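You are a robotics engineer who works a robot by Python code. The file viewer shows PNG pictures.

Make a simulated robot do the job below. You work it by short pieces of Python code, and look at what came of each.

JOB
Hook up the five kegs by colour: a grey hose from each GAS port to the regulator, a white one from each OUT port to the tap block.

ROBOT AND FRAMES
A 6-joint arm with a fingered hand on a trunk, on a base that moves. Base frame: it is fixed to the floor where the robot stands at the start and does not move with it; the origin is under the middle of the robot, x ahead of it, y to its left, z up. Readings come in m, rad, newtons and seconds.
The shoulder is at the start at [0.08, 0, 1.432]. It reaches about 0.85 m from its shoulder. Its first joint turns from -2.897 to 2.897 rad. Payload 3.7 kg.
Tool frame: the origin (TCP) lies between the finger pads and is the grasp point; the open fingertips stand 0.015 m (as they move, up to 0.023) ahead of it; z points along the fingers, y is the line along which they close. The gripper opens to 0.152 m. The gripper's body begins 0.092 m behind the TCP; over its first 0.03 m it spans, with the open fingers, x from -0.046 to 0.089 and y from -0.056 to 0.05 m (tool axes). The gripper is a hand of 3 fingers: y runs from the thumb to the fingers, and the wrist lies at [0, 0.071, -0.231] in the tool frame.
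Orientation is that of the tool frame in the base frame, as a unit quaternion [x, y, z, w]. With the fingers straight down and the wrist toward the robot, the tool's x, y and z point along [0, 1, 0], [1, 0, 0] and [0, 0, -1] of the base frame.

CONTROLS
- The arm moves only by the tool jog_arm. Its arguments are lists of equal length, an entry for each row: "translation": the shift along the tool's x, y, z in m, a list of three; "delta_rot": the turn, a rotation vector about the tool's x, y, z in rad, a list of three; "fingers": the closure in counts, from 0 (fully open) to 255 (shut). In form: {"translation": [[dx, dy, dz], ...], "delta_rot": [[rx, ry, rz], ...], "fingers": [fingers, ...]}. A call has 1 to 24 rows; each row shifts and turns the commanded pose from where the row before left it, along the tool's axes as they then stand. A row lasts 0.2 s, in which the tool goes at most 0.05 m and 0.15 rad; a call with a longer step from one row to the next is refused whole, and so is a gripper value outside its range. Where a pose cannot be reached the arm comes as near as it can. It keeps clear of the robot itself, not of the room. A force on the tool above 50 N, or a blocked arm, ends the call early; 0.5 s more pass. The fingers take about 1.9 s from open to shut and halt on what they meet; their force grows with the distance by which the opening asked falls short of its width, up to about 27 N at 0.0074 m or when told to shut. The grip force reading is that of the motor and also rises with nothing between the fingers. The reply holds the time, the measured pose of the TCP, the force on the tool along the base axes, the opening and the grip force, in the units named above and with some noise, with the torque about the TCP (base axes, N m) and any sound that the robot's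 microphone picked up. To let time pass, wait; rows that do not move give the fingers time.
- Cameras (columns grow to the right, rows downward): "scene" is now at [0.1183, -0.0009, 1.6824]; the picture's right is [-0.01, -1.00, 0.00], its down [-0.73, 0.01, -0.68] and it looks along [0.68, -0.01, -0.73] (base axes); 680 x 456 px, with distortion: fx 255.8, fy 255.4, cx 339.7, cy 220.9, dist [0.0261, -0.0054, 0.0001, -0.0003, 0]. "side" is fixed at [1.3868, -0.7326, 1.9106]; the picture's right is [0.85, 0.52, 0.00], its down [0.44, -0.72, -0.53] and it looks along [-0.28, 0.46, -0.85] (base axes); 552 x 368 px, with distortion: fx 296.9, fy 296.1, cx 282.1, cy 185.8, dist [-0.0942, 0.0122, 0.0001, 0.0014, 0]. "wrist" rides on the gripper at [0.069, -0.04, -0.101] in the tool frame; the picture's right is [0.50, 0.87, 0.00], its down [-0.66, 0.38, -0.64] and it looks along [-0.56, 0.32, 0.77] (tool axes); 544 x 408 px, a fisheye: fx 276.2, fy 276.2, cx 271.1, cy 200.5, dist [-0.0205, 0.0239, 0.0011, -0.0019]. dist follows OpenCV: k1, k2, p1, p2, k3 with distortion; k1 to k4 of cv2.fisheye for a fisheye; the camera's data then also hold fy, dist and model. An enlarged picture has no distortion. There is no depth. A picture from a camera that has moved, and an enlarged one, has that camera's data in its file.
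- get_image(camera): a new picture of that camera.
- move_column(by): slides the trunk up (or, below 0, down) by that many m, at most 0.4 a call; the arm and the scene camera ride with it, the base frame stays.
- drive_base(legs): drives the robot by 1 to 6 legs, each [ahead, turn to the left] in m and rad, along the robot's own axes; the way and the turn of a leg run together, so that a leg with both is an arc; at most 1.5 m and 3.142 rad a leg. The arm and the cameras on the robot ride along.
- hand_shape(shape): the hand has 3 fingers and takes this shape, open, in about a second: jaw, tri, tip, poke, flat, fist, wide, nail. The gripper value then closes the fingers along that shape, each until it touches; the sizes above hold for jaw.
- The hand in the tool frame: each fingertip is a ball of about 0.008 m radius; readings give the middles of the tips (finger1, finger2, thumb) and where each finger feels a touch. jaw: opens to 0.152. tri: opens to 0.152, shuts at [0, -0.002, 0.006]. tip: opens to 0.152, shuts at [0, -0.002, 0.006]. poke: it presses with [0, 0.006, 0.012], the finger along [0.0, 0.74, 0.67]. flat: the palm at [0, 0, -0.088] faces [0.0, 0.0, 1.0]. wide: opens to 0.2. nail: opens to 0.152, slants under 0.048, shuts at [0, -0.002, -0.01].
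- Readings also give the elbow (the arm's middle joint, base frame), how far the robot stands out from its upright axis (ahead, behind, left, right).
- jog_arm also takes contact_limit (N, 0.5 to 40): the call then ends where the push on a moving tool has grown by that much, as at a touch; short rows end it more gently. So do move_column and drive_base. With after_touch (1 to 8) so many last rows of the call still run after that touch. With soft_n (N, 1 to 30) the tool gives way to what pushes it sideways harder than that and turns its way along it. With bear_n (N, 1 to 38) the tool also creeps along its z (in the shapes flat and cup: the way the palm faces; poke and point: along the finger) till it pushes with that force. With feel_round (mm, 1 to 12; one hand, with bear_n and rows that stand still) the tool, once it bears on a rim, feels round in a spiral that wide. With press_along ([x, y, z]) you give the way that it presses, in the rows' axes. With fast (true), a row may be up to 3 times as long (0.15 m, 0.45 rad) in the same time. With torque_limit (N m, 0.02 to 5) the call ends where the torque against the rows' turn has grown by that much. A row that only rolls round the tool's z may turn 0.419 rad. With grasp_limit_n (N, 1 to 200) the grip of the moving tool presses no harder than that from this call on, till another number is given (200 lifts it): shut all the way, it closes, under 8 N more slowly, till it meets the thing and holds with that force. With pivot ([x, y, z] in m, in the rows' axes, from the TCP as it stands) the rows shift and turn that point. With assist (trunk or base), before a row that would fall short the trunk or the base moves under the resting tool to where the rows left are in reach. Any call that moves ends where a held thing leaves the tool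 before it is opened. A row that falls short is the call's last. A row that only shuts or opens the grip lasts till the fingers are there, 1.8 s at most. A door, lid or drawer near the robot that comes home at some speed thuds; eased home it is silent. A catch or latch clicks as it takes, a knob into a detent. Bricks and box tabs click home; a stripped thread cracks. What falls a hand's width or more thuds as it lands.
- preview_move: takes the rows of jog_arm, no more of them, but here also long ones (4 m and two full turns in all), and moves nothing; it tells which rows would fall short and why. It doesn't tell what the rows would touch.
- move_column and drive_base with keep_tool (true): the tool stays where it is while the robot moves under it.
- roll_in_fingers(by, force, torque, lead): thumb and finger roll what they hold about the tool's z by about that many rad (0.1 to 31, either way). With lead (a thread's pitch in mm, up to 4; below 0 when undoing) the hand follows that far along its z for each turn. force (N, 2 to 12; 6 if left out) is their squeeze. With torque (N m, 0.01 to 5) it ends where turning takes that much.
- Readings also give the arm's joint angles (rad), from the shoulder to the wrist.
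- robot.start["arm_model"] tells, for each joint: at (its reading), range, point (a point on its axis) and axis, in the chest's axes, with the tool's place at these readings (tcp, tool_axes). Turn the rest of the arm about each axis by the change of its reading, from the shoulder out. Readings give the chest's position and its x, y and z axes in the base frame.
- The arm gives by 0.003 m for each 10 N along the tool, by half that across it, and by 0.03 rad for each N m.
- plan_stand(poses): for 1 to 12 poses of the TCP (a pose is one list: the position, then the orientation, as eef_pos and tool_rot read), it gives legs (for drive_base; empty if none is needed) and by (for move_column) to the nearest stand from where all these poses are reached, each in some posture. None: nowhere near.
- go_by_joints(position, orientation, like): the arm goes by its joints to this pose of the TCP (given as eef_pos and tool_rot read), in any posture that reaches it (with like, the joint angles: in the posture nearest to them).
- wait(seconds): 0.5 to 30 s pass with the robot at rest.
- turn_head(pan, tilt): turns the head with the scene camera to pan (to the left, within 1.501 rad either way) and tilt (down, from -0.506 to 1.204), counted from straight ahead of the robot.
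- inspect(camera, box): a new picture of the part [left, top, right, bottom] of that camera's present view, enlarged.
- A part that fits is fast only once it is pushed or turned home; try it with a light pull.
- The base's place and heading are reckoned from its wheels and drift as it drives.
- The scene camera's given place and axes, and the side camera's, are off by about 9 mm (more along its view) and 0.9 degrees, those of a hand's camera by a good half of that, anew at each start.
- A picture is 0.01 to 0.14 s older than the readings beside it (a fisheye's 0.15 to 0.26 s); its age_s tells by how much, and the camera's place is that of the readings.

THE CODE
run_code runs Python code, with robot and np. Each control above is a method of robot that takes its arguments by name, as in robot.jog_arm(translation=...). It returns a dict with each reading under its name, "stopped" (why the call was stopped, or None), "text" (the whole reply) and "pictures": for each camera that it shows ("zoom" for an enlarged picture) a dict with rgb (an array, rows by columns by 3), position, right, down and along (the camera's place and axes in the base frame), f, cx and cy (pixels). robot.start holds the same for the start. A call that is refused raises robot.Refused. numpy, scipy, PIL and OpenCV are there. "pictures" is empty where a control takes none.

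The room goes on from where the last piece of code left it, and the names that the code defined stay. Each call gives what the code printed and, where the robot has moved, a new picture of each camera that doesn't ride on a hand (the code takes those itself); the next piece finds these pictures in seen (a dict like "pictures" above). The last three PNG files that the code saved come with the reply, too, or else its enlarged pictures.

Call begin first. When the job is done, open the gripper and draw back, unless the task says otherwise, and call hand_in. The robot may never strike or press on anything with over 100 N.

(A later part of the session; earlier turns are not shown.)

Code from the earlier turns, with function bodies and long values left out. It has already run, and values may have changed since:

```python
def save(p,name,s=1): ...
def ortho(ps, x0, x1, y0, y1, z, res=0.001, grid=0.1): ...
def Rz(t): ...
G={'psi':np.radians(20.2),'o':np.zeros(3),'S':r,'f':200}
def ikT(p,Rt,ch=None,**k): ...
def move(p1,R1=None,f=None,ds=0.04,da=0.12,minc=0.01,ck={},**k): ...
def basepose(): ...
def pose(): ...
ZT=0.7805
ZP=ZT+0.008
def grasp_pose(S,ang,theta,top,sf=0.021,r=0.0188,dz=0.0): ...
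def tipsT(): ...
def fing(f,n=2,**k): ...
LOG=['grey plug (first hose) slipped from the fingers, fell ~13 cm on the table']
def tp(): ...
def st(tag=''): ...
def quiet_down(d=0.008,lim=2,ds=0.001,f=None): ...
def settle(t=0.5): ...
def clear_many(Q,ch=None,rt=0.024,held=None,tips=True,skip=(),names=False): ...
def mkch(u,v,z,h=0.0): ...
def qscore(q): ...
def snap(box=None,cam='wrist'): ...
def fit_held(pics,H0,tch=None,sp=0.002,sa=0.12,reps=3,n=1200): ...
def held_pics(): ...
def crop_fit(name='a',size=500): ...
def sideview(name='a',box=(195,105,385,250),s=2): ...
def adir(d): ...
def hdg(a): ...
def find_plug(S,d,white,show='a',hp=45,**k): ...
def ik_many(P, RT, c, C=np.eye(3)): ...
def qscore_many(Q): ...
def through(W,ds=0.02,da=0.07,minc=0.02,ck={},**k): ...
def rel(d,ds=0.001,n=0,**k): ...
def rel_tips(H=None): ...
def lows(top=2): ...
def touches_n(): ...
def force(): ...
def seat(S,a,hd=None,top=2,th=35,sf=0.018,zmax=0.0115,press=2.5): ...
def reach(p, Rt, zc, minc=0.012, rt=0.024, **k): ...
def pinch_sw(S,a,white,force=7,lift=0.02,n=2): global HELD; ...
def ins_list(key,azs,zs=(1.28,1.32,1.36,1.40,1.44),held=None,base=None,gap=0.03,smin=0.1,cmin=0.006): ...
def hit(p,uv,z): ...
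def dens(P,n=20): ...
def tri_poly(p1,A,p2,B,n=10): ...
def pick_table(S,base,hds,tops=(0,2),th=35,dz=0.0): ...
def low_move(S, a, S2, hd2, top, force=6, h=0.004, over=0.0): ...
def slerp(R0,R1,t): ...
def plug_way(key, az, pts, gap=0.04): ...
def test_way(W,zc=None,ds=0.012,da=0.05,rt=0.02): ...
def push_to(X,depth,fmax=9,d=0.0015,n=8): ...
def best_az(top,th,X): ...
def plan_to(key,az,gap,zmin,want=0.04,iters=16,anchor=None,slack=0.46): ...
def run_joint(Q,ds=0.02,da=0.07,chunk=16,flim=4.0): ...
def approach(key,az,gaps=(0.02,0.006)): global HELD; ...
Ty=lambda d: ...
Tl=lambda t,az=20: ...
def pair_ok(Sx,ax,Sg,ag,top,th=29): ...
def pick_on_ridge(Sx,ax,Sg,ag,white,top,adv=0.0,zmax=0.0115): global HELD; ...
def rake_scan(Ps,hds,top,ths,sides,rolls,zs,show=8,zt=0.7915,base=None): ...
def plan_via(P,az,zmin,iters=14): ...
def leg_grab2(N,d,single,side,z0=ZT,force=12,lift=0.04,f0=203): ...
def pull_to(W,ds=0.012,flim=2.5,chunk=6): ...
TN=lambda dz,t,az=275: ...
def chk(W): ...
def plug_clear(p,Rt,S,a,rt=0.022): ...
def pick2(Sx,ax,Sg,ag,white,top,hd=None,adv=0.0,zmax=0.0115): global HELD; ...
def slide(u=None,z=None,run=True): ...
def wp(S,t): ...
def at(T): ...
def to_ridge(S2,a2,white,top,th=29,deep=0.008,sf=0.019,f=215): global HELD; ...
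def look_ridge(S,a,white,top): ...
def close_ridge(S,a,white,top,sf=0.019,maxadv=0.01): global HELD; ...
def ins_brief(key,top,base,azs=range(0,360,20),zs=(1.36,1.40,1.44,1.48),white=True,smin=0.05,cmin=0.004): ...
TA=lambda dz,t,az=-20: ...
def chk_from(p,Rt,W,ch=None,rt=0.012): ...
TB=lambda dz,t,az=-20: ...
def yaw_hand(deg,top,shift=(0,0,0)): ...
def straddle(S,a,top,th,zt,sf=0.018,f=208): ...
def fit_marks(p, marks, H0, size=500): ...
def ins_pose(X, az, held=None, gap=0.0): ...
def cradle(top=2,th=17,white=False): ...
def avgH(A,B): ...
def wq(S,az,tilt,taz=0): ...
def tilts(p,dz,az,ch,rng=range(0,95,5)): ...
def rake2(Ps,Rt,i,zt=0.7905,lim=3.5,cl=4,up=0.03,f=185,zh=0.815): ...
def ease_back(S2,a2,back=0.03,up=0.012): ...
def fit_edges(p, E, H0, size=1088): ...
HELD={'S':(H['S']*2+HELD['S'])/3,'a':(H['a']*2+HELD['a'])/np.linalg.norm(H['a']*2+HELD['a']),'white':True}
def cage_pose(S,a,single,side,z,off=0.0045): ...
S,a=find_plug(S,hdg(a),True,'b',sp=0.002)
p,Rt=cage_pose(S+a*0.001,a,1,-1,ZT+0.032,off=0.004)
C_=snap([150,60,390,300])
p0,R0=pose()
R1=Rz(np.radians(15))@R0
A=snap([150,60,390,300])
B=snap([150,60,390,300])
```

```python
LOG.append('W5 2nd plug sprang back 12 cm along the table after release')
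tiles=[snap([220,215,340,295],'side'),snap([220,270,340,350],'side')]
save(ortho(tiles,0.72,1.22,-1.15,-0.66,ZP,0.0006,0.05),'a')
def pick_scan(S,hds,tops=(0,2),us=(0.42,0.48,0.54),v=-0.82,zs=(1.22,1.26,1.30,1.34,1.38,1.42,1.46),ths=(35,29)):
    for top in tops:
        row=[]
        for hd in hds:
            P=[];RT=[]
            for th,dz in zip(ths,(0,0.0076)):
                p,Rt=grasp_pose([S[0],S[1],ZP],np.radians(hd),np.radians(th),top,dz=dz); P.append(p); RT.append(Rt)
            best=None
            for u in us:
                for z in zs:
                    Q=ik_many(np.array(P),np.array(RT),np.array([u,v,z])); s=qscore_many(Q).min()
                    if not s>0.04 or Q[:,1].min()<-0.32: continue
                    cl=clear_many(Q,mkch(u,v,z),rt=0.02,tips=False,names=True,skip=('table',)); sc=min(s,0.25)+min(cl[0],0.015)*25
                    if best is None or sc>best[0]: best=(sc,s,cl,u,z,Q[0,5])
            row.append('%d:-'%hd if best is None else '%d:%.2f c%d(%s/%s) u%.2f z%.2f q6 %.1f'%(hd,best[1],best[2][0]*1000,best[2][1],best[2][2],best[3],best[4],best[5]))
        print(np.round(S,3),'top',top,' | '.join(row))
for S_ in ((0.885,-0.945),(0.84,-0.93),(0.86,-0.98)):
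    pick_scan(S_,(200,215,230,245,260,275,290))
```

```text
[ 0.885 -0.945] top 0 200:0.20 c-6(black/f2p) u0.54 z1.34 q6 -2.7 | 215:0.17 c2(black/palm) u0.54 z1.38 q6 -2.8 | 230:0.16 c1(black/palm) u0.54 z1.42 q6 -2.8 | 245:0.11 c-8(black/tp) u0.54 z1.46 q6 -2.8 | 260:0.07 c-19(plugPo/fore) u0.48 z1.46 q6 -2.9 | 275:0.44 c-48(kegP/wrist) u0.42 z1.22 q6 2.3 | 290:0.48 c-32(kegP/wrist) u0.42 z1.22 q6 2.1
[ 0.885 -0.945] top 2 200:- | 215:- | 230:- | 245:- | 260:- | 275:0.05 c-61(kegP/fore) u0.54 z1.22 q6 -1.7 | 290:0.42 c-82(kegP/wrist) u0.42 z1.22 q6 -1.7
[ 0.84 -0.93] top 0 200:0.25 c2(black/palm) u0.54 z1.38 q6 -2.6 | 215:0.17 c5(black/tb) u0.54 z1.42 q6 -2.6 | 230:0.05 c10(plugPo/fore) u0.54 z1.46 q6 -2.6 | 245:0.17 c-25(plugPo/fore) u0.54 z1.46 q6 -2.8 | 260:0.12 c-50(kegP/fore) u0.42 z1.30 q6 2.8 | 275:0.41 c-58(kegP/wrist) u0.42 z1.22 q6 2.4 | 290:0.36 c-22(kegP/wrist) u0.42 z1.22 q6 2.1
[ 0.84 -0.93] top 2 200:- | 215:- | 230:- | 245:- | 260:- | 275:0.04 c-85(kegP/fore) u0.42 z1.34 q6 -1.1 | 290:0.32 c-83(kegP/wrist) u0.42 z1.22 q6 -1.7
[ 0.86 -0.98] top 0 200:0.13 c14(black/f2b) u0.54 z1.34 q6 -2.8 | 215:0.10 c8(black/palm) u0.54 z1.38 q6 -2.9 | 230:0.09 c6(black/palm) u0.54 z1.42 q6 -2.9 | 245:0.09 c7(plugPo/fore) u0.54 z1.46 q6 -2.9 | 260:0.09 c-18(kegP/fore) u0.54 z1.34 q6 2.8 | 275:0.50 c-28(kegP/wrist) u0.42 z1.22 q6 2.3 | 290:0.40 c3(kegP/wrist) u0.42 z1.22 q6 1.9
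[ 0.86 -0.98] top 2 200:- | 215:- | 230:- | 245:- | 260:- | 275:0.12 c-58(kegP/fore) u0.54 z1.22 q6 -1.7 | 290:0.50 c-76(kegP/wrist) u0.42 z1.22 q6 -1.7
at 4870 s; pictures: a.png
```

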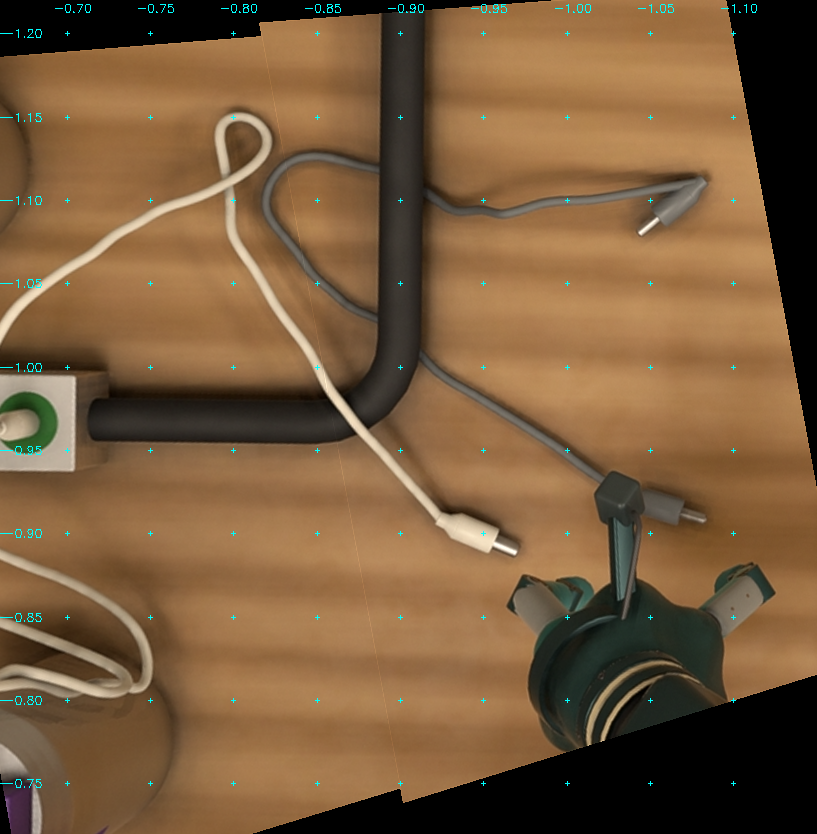

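```python
S=np.array([0.894,-0.957,ZP]); a=adir(247)
p,Rt=cage_pose(S,a,1,-1,ZT+0.09); move(p,Rt,ds=0.015,ck={'rt':0.05}); settle()
S,a=find_plug(S,247,True,'b')
def cage_grab(S,a,single=1,side=-1,force=6,f0=194,fwd=0.0):
    fing(f0); p,Rt=cage_pose(S+a*fwd,a,single,side,ZT+0.036,off=0.0045)
    move(p,Rt,ds=0.01,minc=0.0,ck={'rt':0.028,'tips':False},contact_limit=3); settle()
    for i in range(2):
        e=p-tipsT().mean(0); e[2]=0
        if np.abs(e).max()<0.0008: break
        move(pose()[0]+e,Rt,minc=-1); settle()
    quiet_down(0.025,2.5,0.002); st('down'); A=snap([150,60,390,300])
    if tipsT()[:,2].min()>ZT+0.012: save(A,'a'); print('BLOCKED'); return False
    rel([0,0,0.001],0.001,n=1)
    fing(255,5,grasp_limit_n=force); st('shut'); B=snap([150,60,390,300])
    rel([0,0,0.005],0.002,n=2); st('up'); C_=snap([150,60,390,300])
    save(np.hstack([A['rgb'],B['rgb'],C_['rgb']]),'a'); return True
cage_grab(S,a)
```

```text
plug [ 0.8904 -0.9557  0.7895] -110.9 0.637
down z 0.7964 tipz [0.7909 0.7898 0.7898] r [0.0265 0.0266 0.0264] tz [0.0055 0.0065 0.0065] [False, True, False] chord None 0.0353 0.0 [-0.3, -0.2, -0.3]
shut z 0.7969 tipz [0.7915 0.7908 0.7919] r [0.0127 0.0182 0.0168] tz [0.0054 0.006  0.005 ] [True, True, True] chord 18.4 0.0185 5.7 [-0.2, -0.6, 0.0]
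up z 0.8018 tipz [0.7968 0.7962 0.7968] r [0.0137 0.0172 0.0168] tz [0.0051 0.0056 0.005 ] [True, True, True] chord 20.1 0.0185 6.0 [-0.6, 0.1, 0.2]
at 4886 s; pictures: scene, side, b.png, a.png
```

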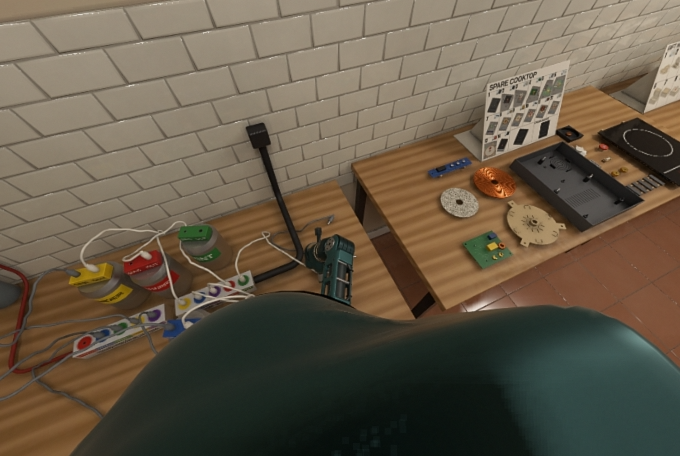

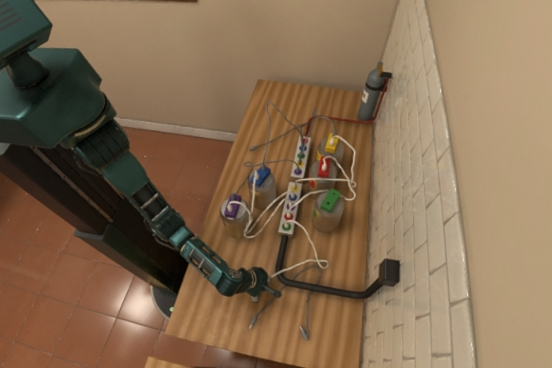

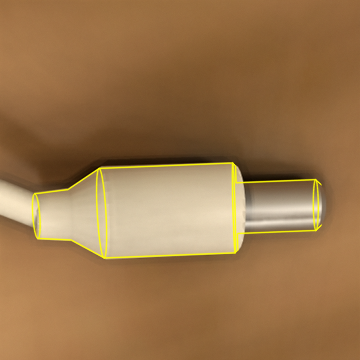

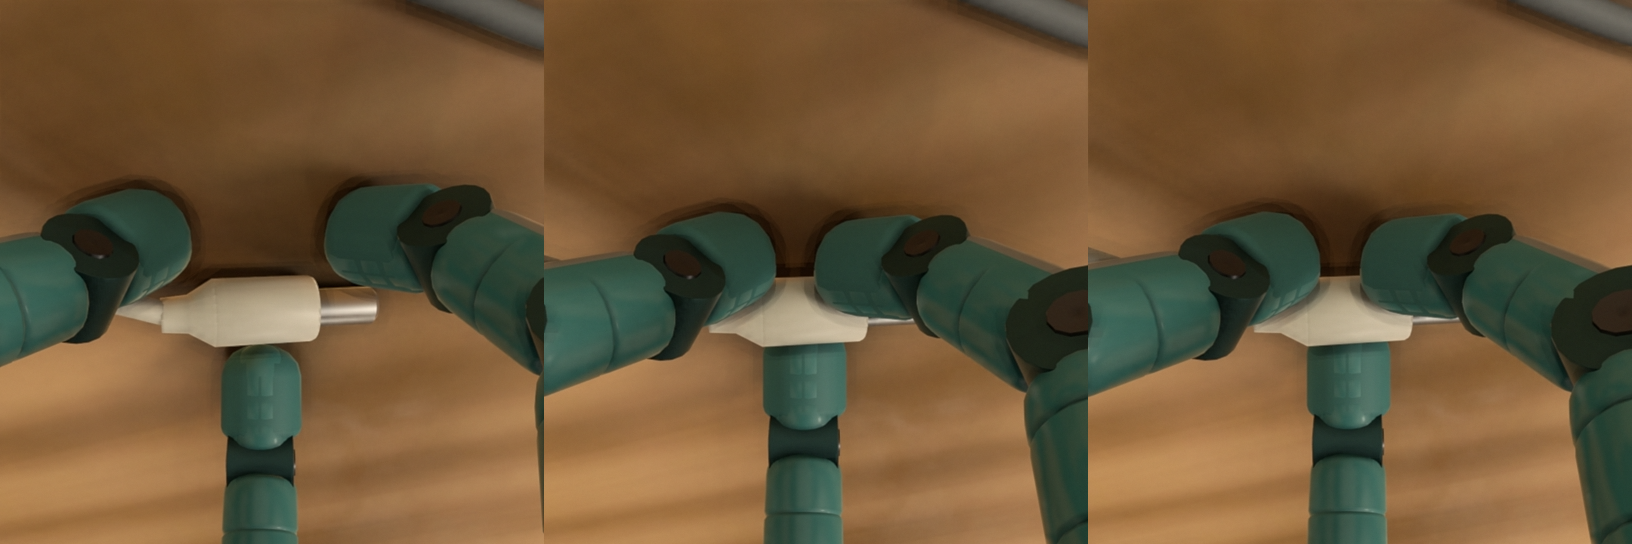

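```python
p0,R0=pose(); ims=[]
for P in ((0.85,-1.05),(0.82,-1.10),(0.79,-1.135)):
    r=through([(np.array([*P,p0[2]]),R0)],ds=0.008,minc=-1,ck={'tips':False}); F,_=force(); st(str(P)); print(F.round(2))
    ims.append(snap([230,195,350,315],'side')['rgb'])
    if touches_n()<2 or np.linalg.norm(F)>2.5: break
save(np.hstack(ims),'a')
```

```text
(0.85, -1.05) z 0.8028 tipz [0.7978 0.7972 0.7978] r [0.0137 0.0172 0.0168] tz [0.0051 0.0056 0.005 ] [True, True, True] chord 19.3 0.0182 6.4 [-0.3, 0.5, -0.3]
[-0.18  0.52  0.05]
(0.82, -1.1) z 0.8012 tipz [0.7961 0.7957 0.7962] r [0.0137 0.0172 0.0168] tz [0.0051 0.0056 0.005 ] [True, True, True] chord 18.3 0.018 6.3 [-0.3, 1.2, 0.1]
[-0.29  0.65 -0.32]
(0.79, -1.135) z 0.802 tipz [0.7971 0.7964 0.7969] r [0.0137 0.0172 0.0168] tz [0.0051 0.0056 0.005 ] [True, True, True] chord 18.7 0.0183 6.2 [0.1, 1.3, -1.0]
[ 0.04  0.02 -0.35]
at 4895 s; pictures: scene, side, a.png
```

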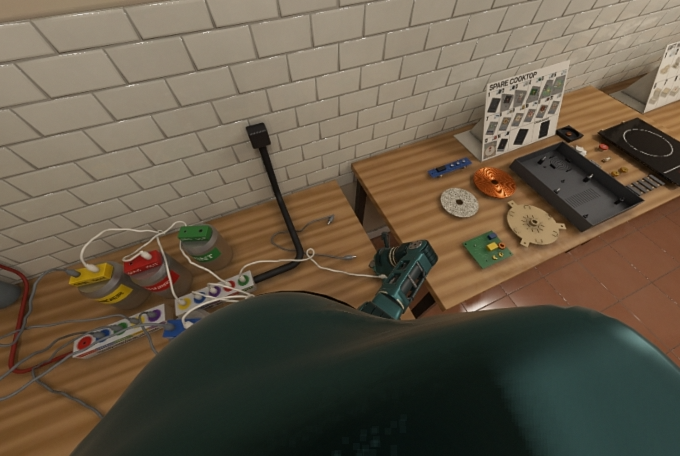

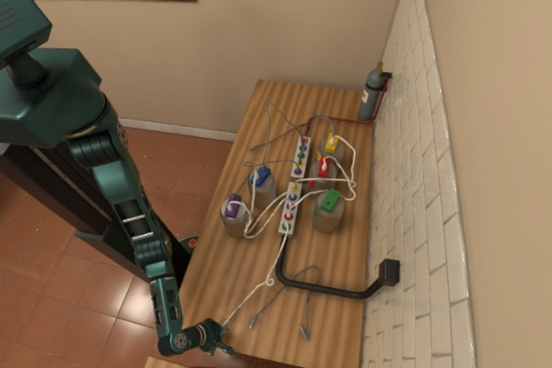

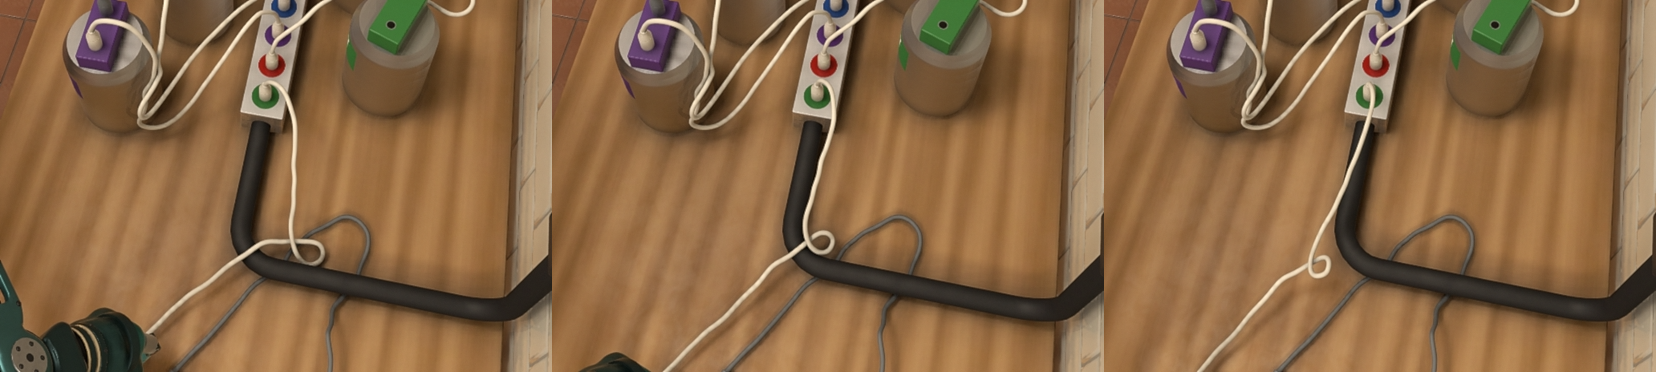

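```python
r=through([(np.array([0.775,-1.152,p0[2]]),R0)],ds=0.005,minc=-1,ck={'tips':False},contact_limit=2); F,_=force(); st('far'); print(F.round(2))
A=snap([210,195,350,335],'side')['rgb']; settle(3.0)
r=through([(np.array([0.842,-1.055,p0[2]]),R0)],ds=0.008,minc=-1,ck={'tips':False}); F,_=force(); st('back'); print(F.round(2))
B=snap([210,195,350,335],'side')['rgb']
quiet_down(0.006,1.5,0.001); st('down'); w0=snap([150,60,390,300])['rgb']
fing(212,3); settle(1.0); st('212'); w1=snap([150,60,390,300])['rgb']
save(np.hstack([A,B]),'a'); save(np.hstack([w0,w1]),'b')
```

```text
far z 0.802 tipz [0.7969 0.7964 0.7969] r [0.0137 0.0172 0.0168] tz [0.0051 0.0056 0.005 ] [True, True, True] chord 19.4 0.0188 5.9 [-0.3, 0.4, 0.2]
[ 0.02  0.22 -0.08]
back z 0.8021 tipz [0.7968 0.7964 0.7967] r [0.0146 0.0172 0.015 ] tz [0.0053 0.0056 0.0054] [True, True, True] chord 17.5 0.0185 5.7 [-0.1, 0.7, 0.0]
[-0.04  0.3   0.08]
down z 0.7967 tipz [0.7919 0.791  0.7913] r [0.0142 0.0172 0.015 ] tz [0.0048 0.0056 0.0054] [True, True, True] chord 17.7 0.0184 5.8 [-0.4, 0.0, -0.1]
212 z 0.7969 tipz [0.7919 0.7912 0.7921] r [0.0178 0.0205 0.0184] tz [0.0051 0.0056 0.0049] [False, False, False] chord None 0.0257 0.1 [-0.3, -0.7, -0.2]
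at 4908 s; pictures: scene, side, a.png, b.png
```

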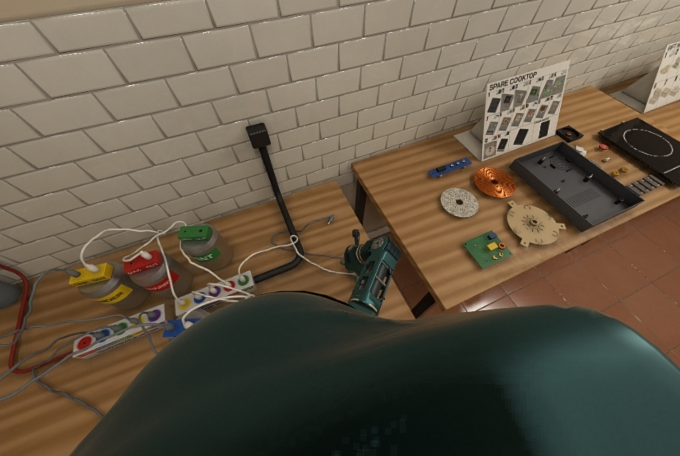

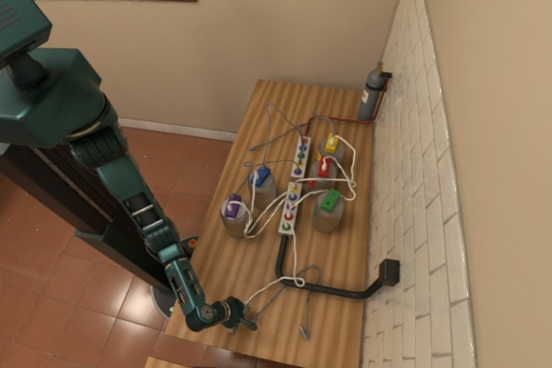

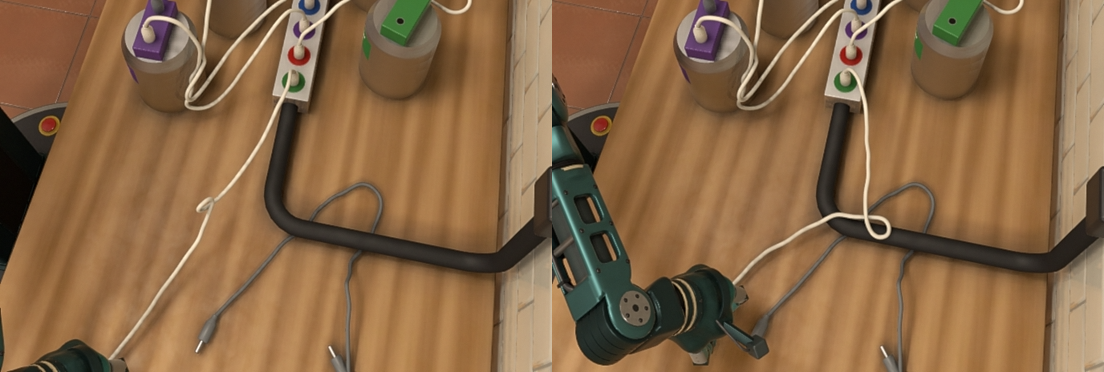

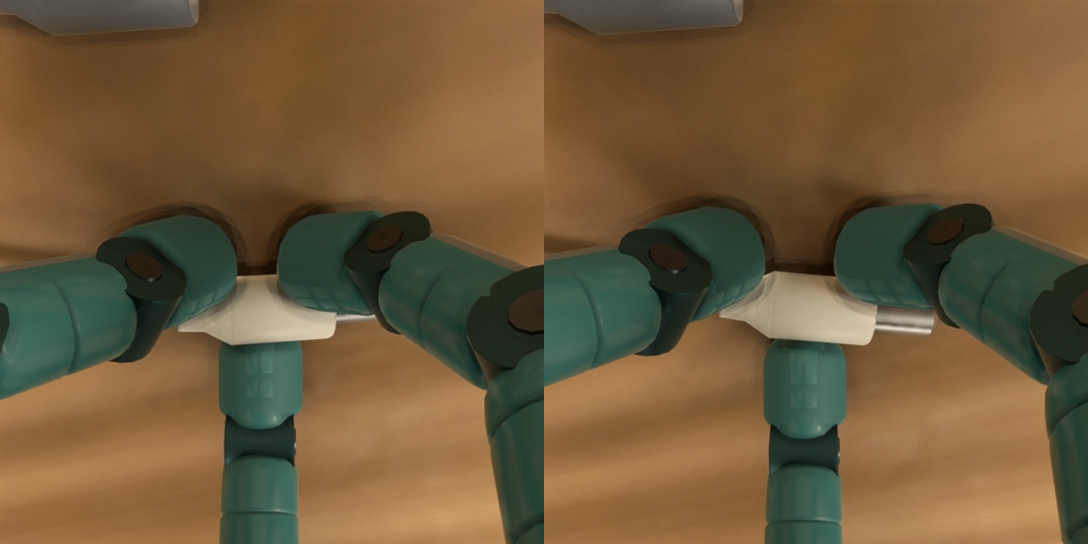

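```python
fing(196,3); settle(1.0); w0=snap([150,60,390,300])['rgb']
rel([0,0,0.03],0.005,n=1); w1=snap([150,60,390,300])['rgb']
rel([0,0,0.05],0.01,n=1); fing(110); settle()
save(np.hstack([w0,w1,snap([100,0,444,344])['rgb']]),'c')
S,a=find_plug((0.837,-1.068),246,True,'a')
Sg,ag=find_plug((0.912,-1.066),250,False,'b')
```

```text
plug [ 0.8295 -1.0587  0.7894] -130.1 0.802
plug [ 0.9046 -1.0686  0.7888] -107.9 0.711
at 4915 s; pictures: scene, side, c.png, a.png, b.png
```

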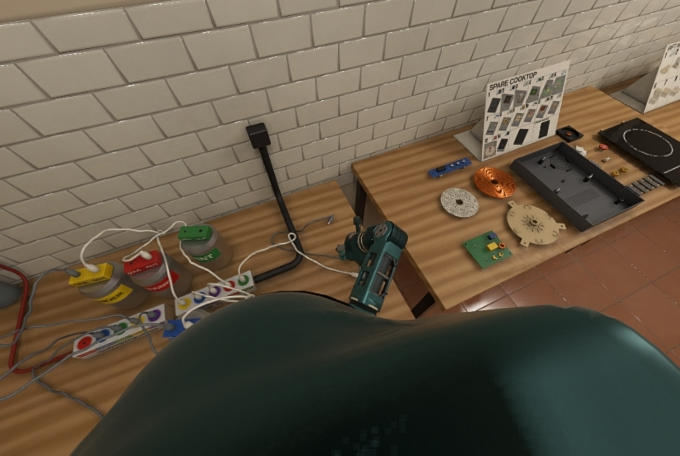

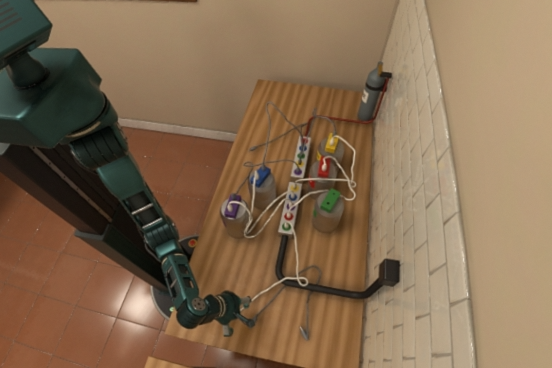

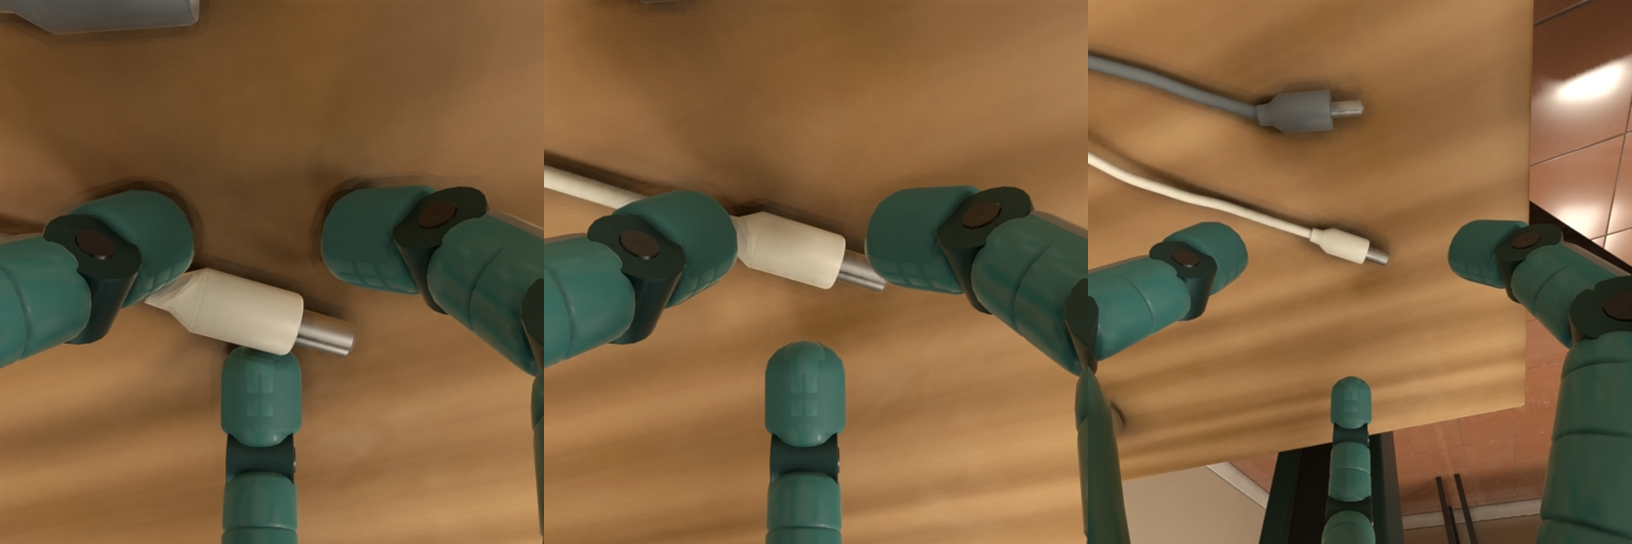

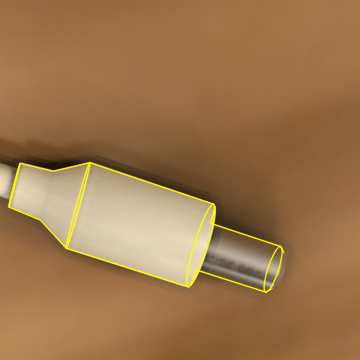

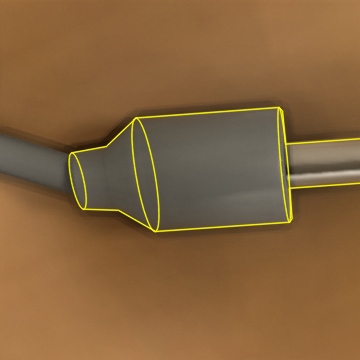

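```python
b=basepose(); print(b)
pick_scan(S,(230,236,242,248),tops=(0,),us=(0.44,b[0],0.52),v=b[1])
pick_scan(Sg,(252,),tops=(0,),us=(0.44,b[0],0.52),v=b[1])
for zc in (1.20,1.22,1.24,1.26):
    ch=mkch(b[0],b[1],zc)
    for (Sx,hd,th,dz) in ((S,234,35,0),(S,240,35,0),(Sg,252,29,0.0076),(Sg,252,35,0.02)):
        p,Rt=grasp_pose(Sx,np.radians(hd),np.radians(th),0,dz=dz); Q=[q for q in ikT(p,Rt,ch) if q[4]<0]
        print(zc,hd,[(round(qscore(q),2),clear_many(q[None],ch,rt=0.02,tips=False,names=True,skip=('table',))[:3],q.round(2).tolist()) for q in Q])
print(plug_clear(*grasp_pose(S,np.radians(236),np.radians(35),0),Sg,ag))
```

```text
[ 0.47699853 -0.82085533  0.00457575]
[ 0.83  -1.059  0.789] top 0 230:0.24 c25(kegP/elbow) u0.52 z1.22 q6 2.7 | 236:0.27 c28(kegP/elbow) u0.48 z1.22 q6 2.6 | 242:0.30 c33(kegP/fore) u0.44 z1.22 q6 2.6 | 248:0.36 c34(kegP/fore) u0.44 z1.22 q6 2.5
[ 0.905 -1.069  0.789] top 0 252:0.37 c26(kegP/elbow) u0.44 z1.22 q6 2.5
1.2 234 [(np.float64(0.36), (0.0351, 'kegP', 'elbow'), [0.15, 0.16, 1.9, -0.71, -1.65, 2.59])]
1.2 240 [(np.float64(0.4), (0.0374, 'kegP', 'elbow'), [0.14, 0.11, 1.97, -0.67, -1.61, 2.52])]
1.2 252 [(np.float64(0.55), (0.024, 'kegP', 'elbow'), [0.09, 0.2, 1.8, -0.68, -1.45, 2.39])]
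1.2 252 [(np.float64(0.47), (0.033, 'kegP', 'elbow'), [0.14, 0.22, 1.89, -0.56, -1.53, 2.34])]
1.22 234 [(np.float64(0.36), (0.0359, 'kegP', 'elbow'), [0.15, 0.15, 1.84, -0.71, -1.59, 2.64])]
1.22 240 [(np.float64(0.44), (0.0391, 'kegP', 'elbow'), [0.14, 0.09, 1.92, -0.67, -1.55, 2.56])]
1.22 252 [(np.float64(0.56), (0.0245, 'kegP', 'elbow'), [0.09, 0.19, 1.74, -0.69, -1.4, 2.44])]
1.22 252 [(np.float64(0.54), (0.0331, 'kegP', 'elbow'), [0.14, 0.2, 1.84, -0.57, -1.47, 2.38])]
1.24 234 [(np.float64(0.31), (0.0368, 'kegP', 'elbow'), [0.15, 0.13, 1.78, -0.71, -1.54, 2.69])]
1.24 240 [(np.float64(0.39), (0.0407, 'kegP', 'elbow'), [0.14, 0.07, 1.86, -0.67, -1.49, 2.61])]
1.24 252 [(np.float64(0.51), (0.0251, 'kegP', 'elbow'), [0.09, 0.17, 1.68, -0.7, -1.34, 2.49])]
1.24 252 [(np.float64(0.58), (0.0334, 'kegP', 'elbow'), [0.14, 0.18, 1.79, -0.57, -1.41, 2.42])]
1.26 234 [(np.float64(0.26), (0.0376, 'kegP', 'elbow'), [0.15, 0.12, 1.72, -0.71, -1.48, 2.74])]
1.26 240 [(np.float64(0.35), (0.0421, 'kegP', 'elbow'), [0.14, 0.06, 1.79, -0.68, -1.43, 2.66])]
1.26 252 [(np.float64(0.47), (0.0257, 'kegP', 'elbow'), [0.09, 0.17, 1.61, -0.71, -1.28, 2.54])]
1.26 252 [(np.float64(0.54), (0.0339, 'kegP', 'elbow'), [0.14, 0.17, 1.73, -0.58, -1.35, 2.46])]
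(0.0067, 'tm', np.int64(4))
at 4915 s; pictures: none, as the robot has not moved
```

```python
top=0; G['top']=0; hd=238
fing(200)
p,Rt=grasp_pose(S,np.radians(hd),np.radians(35),top,dz=0.06)
reach(p,Rt,1.22)
fing(110); settle()
S,a=find_plug(S,hdg(a),True,'a',sp=0.003)
Sg,ag=find_plug(Sg,hdg(ag),False,'b',sp=0.003)
save(snap([100,0,444,344]),'c')
pair_ok(S,adir(hd),Sg,ag,0)
```

```text
posture [[0.15, 0.18, 2.04, -0.7, -1.74, 2.45]]
plug [ 0.8291 -1.0587  0.7885] -130.1 0.796
plug [ 0.9041 -1.0684  0.789 ] -107.4 0.564
pair 0.37 (0.025, 'kegP', 'elbow', 2) [ 0.14  0.11  1.89 -0.69 -1.56  2.59] [ 0.1   0.18  1.75 -0.68 -1.39  2.43]
at 4925 s; pictures: scene, side, a.png, b.png, c.png
```

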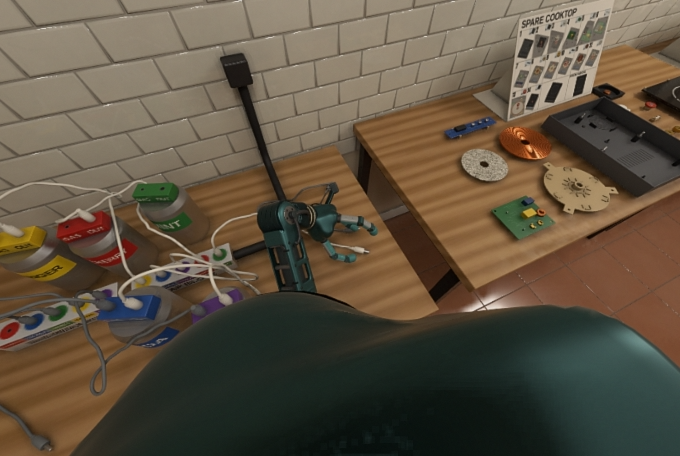

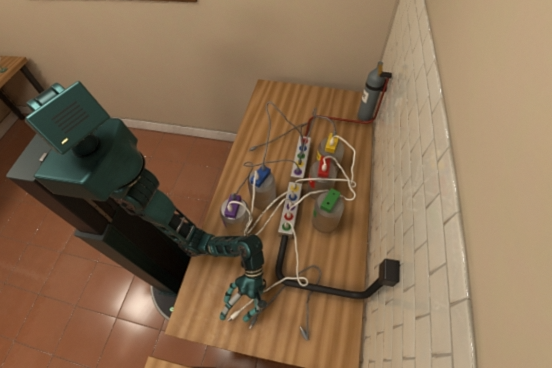

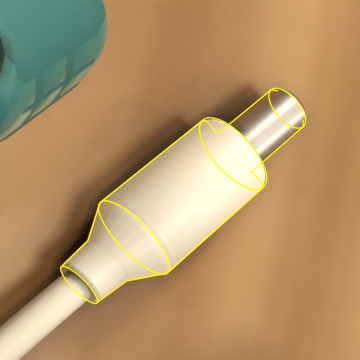

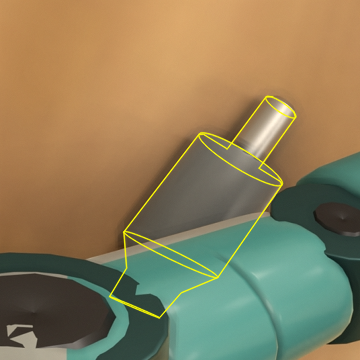

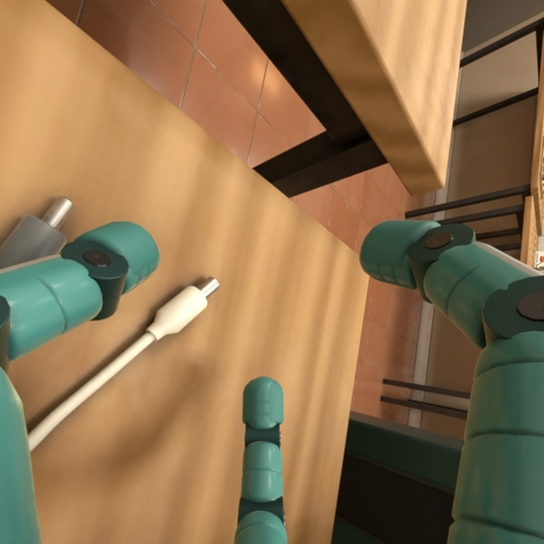

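```python
ok=seat(S,a,235,0)
if ok:
    pinch_sw(S,a,True,force=6,lift=0.021,n=1)
save(snap([100,0,444,344]),'c')
```

```text
208 z 0.8026 tipz [0.8171 0.7901 0.7892] r [0.0224 0.0214 0.0226] tz [0.0066 0.0061 0.0066] [False, False, True] chord None 0.0275 0.1 [0.2, -0.3, 0.6]
219 z 0.7999 tipz [0.8098 0.7889 0.7898] r [0.0164 0.0171 0.0171] tz [0.006  0.006  0.0053] [False, True, True] chord 20.3 0.0179 0.6 [0.4, 0.4, 2.4]
pinched z 0.7993 tipz [0.8043 0.7891 0.7895] r [0.0078 0.016  0.0151] tz [0.0024 0.0057 0.0061] [False, True, True] chord 15.7 0.016 6.0 [1.7, 0.7, 3.1]
lifted z 0.819 tipz [0.8239 0.8094 0.8086] r [0.0078 0.0155 0.0166] tz [0.0024 0.0064 0.0059] [False, True, True] chord 15.0 0.0158 5.8 [-0.4, 0.6, -0.6]
held [ 0.4  1.  21. ] [0.499 0.349 0.793] th 37.5 score 0.583 off []
tips (behind shoulder, left, up) mm [[10.6, -0.2, 16.8], [15.8, -14.0, 1.9], [18.5, 13.9, 2.3]]
at 4939 s; pictures: scene, side, a.png, c.png
```

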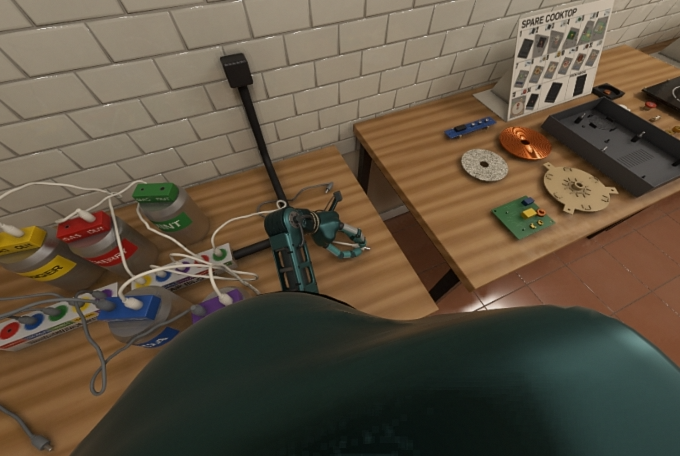

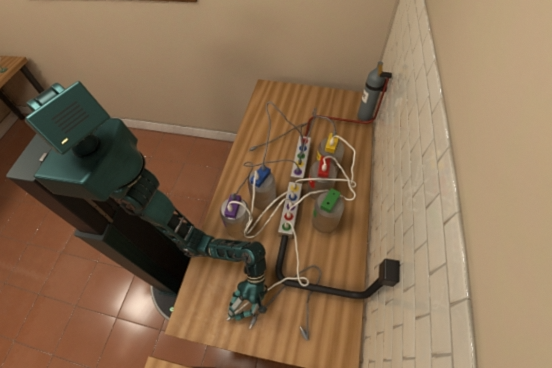

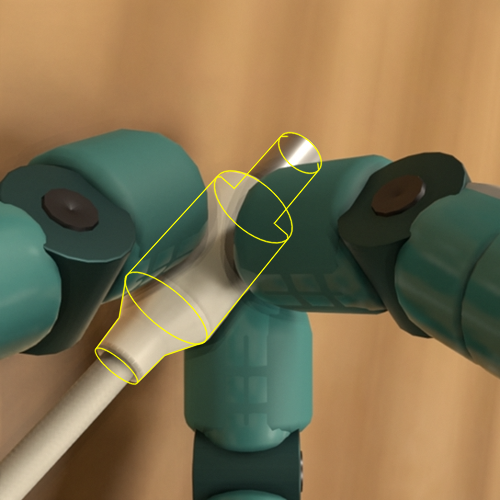

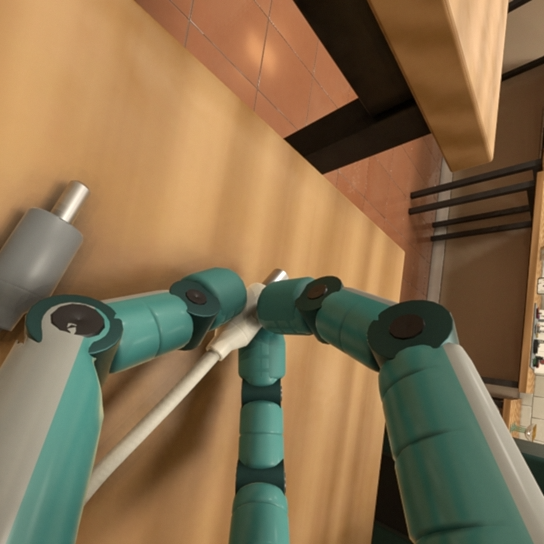

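```python
ease_back(Sg,ag)
Sx,ax=to_ridge(Sg,ag,True,0)
save(np.hstack([G['pic_over']['rgb'],G['pic_low']['rgb']]),'b')
```

```text
eased z 0.8291 tipz [0.8338 0.8195 0.8187] r [0.0078 0.0155 0.0166] tz [0.0024 0.0064 0.0059] [False, True, True] chord 14.5 0.0158 6.2 [-0.1, 0.5, -1.0]
over twin z 0.816 tipz [0.8207 0.8065 0.8056] r [0.0078 0.0155 0.0166] tz [0.0024 0.0064 0.0059] [False, True, True] chord 16.6 0.0158 6.0 [0.8, 0.2, 0.0]
low z 0.8081 tipz [0.822  0.7963 0.7967] r [0.0193 0.0194 0.0191] tz [0.0062 0.0058 0.0065] [False, False, False] chord None 0.0228 0.0 [0.7, 0.2, 1.1]
on ridge [ 0.9036 -1.0595  0.8033] -119.0 pitch -5.1 0.692 lower tips behind 10.5
at 4946 s; pictures: scene, side, a.png, b.png
```

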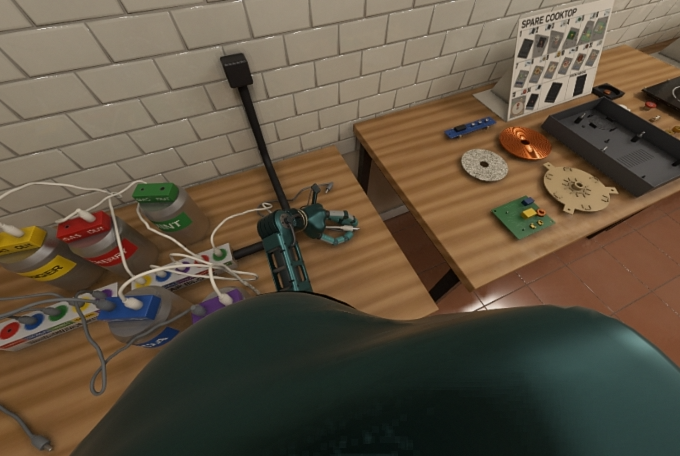

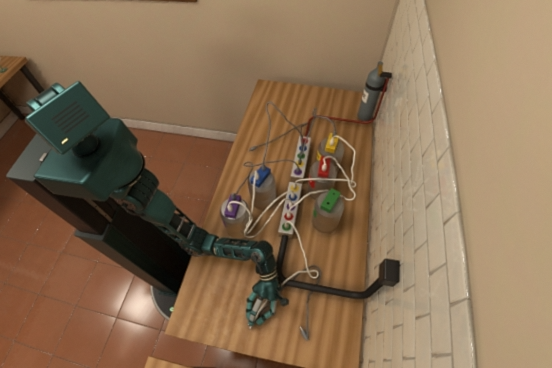

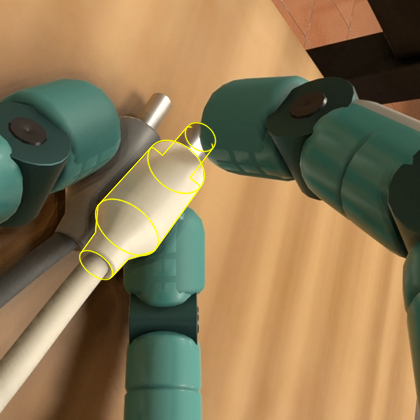

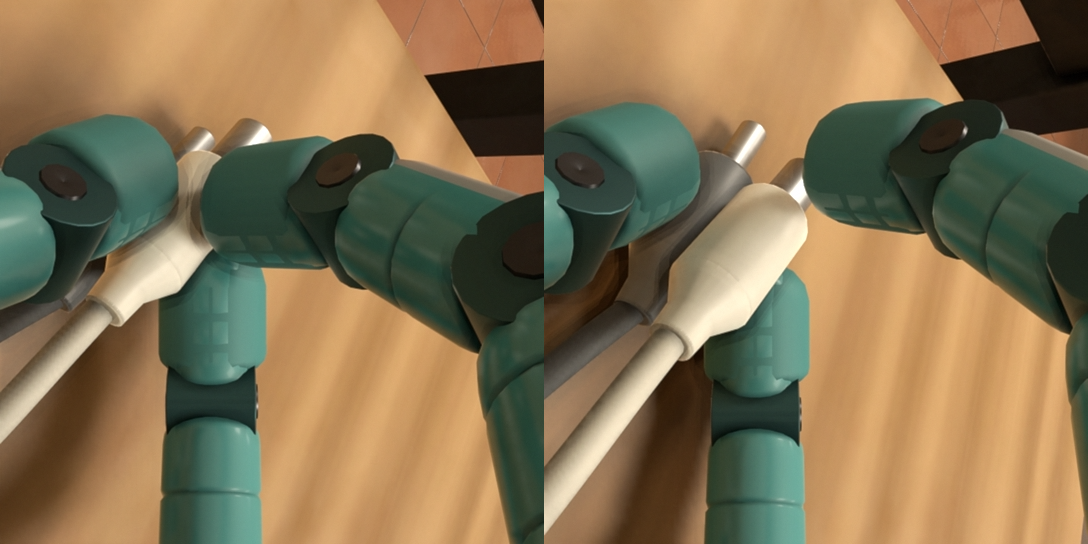

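```python
ah=ax*[1,1,0]/np.linalg.norm(ax[:2])
rel(-ah*0.006,0.002,n=2); st()
Sx,ax=look_ridge(Sx,ax,True,0)
beh=(Sx-tipsT()[lows(0)].mean(0))@ax
if Sx[2]>0.799 and 0.012<beh<0.02:
    close_ridge(Sx,ax,True,0,sf=min(0.018,beh+0.0009))
```

```text
z 0.807 tipz [0.8209 0.7952 0.7956] r [0.0193 0.0194 0.0191] tz [0.0062 0.0058 0.0065] [False, False, False] chord None 0.0228 0.0 [-0.1, -0.1, -0.1]
on ridge [ 0.9033 -1.0581  0.8033] -120.8 pitch -6.5 0.671 lower tips behind 14.7
10 N z 0.8071 tipz [0.8164 0.7971 0.7982] r [0.0139 0.0155 0.0132] tz [0.0059 0.0068 0.0064] [True, True, True] chord 14.0 0.0125 9.9 [0.5, 0.0, 0.5]
up z 0.8192 tipz [0.8284 0.8092 0.8103] r [0.0139 0.0155 0.0132] tz [0.0059 0.0068 0.0064] [True, True, True] chord 14.1 0.0126 10.3 [-1.0, -0.5, 0.4]
held [ 2.5  4.  16.5] [0.254 0.309 0.917] th 23.6 score 0.491 off []
tips (behind shoulder, left, up) mm [[6.4, 1.0, 13.0], [11.7, -12.6, -8.0], [15.2, 12.0, -5.5]]
at 4950 s; pictures: scene, side, a.png, b.png
```

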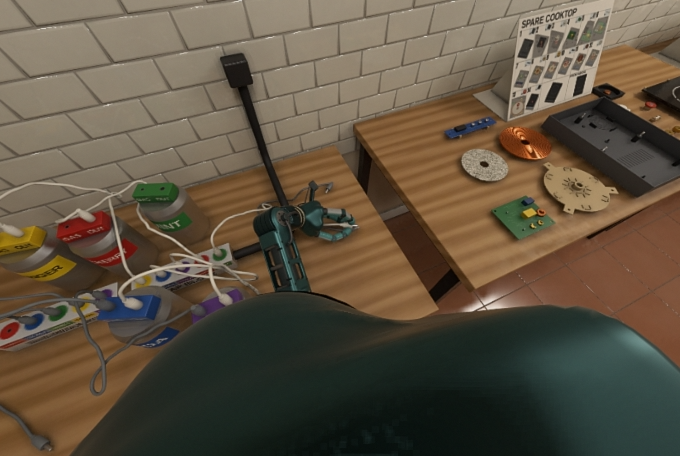

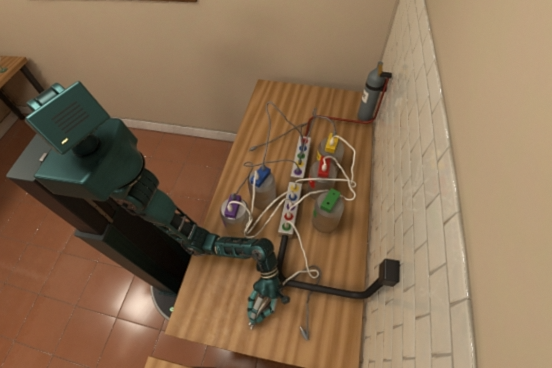

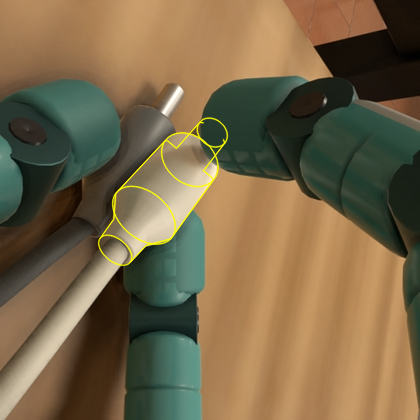

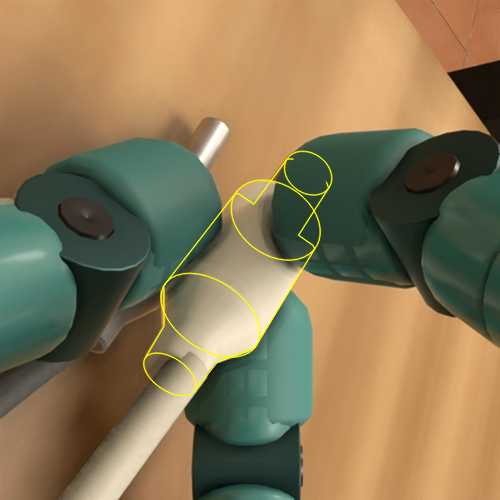

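```python
fing(255,5,grasp_limit_n=200); st()
H=fit_held(held_pics()[:1],HELD,tp(),sa=0.15); rel_tips(H); HELD=H; crop_fit('b')
key='Go'
for bu in (0.53,0.574):
    print('base',bu); ins_list('Go',range(240,360,15),zs=(1.40,1.44,1.48),base=(bu,-0.82),smin=0.05,cmin=0.002)
```

```text
z 0.8191 tipz [0.8273 0.8107 0.8114] r [0.0125 0.0138 0.0123] tz [0.0055 0.006  0.0039] [True, True, True] chord 12.8 0.0137 26.6 [-0.6, 0.1, -0.1]
held [ 2.3  3.9 15.8] [0.256 0.248 0.935] th 20.8 score 0.51 off []
tips (behind shoulder, left, up) mm [[7.0, 1.8, 11.6], [11.8, -10.9, -6.5], [15.9, 11.4, -5.5]]
base 0.53
240 (0.31, 1.48, (0.0406, 'kegG', 'f1m'), [-0.32, 0.29, 1.57, -0.13, -0.89, -2.68])
240 (0.29, 1.44, (0.0406, 'kegG', 'f1m'), [-0.32, 0.32, 1.68, -0.12, -1.03, -2.7])
270 (0.15, 1.48, (0.0384, 'kegG', 'f1m'), [-0.16, 0.39, 1.42, 0.56, -0.99, 2.78])
270 (0.08, 1.44, (0.0384, 'kegG', 'f1m'), [-0.16, 0.41, 1.54, 0.52, -1.11, 2.87])
285 (0.46, 1.48, (0.0357, 'kegG', 'f1m'), [-0.11, 0.48, 1.26, 0.78, -1.13, 2.47])
285 (0.36, 1.44, (0.0357, 'kegG', 'f1m'), [-0.11, 0.49, 1.39, 0.74, -1.23, 2.57])
300 (0.52, 1.44, (0.0351, 'kegG', 'f1m'), [-0.08, 0.61, 1.19, 0.89, -1.37, 2.31])
300 (0.49, 1.4, (0.0351, 'kegG', 'f1m'), [-0.08, 0.63, 1.3, 0.87, -1.46, 2.41])
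315 (0.37, 1.4, (0.0369, 'kegG', 'f1m'), [-0.08, 0.76, 1.05, 0.96, -1.58, 2.16])
315 (0.32, 1.44, (0.0369, 'kegG', 'f1m'), [-0.08, 0.75, 0.91, 0.97, -1.5, 2.04])
330 (0.17, 1.4, (0.0399, 'kegG', 'f1m'), [-0.09, 0.93, 0.69, 0.98, -1.69, 1.87])
base 0.574
240 (0.34, 1.48, (0.0406, 'kegG', 'f1m'), [-0.36, 0.17, 1.74, -0.16, -0.94, -2.64])
240 (0.32, 1.44, (0.0406, 'kegG', 'f1m'), [-0.36, 0.2, 1.85, -0.15, -1.09, -2.67])
270 (0.1, 1.48, (0.0384, 'kegG', 'f1m'), [-0.18, 0.25, 1.62, 0.52, -1.04, 2.84])
285 (0.38, 1.48, (0.0357, 'kegG', 'f1m'), [-0.12, 0.34, 1.49, 0.75, -1.18, 2.54])
285 (0.29, 1.44, (0.0357, 'kegG', 'f1m'), [-0.12, 0.36, 1.61, 0.72, -1.29, 2.64])
300 (0.59, 1.48, (0.0351, 'kegG', 'f1m'), [-0.09, 0.45, 1.32, 0.89, -1.35, 2.29])
300 (0.51, 1.44, (0.0351, 'kegG', 'f1m'), [-0.09, 0.47, 1.44, 0.87, -1.44, 2.4])
315 (0.44, 1.48, (0.0369, 'kegG', 'f1m'), [-0.09, 0.58, 1.1, 0.97, -1.5, 2.05])
315 (0.37, 1.44, (0.0369, 'kegG', 'f1m'), [-0.09, 0.58, 1.24, 0.96, -1.58, 2.17])
330 (0.24, 1.48, (0.0399, 'kegG', 'f1m'), [-0.1, 0.73, 0.8, 0.98, -1.63, 1.8])
330 (0.23, 1.44, (0.0399, 'kegG', 'f1m'), [-0.1, 0.72, 0.98, 0.99, -1.72, 1.94])
345 (0.12, 1.44, (0.0404, 'kegG', 'f1m'), [-0.13, 0.89, 0.62, 0.94, -1.81, 1.65])
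at 4951 s; pictures: scene, side, b.png
```

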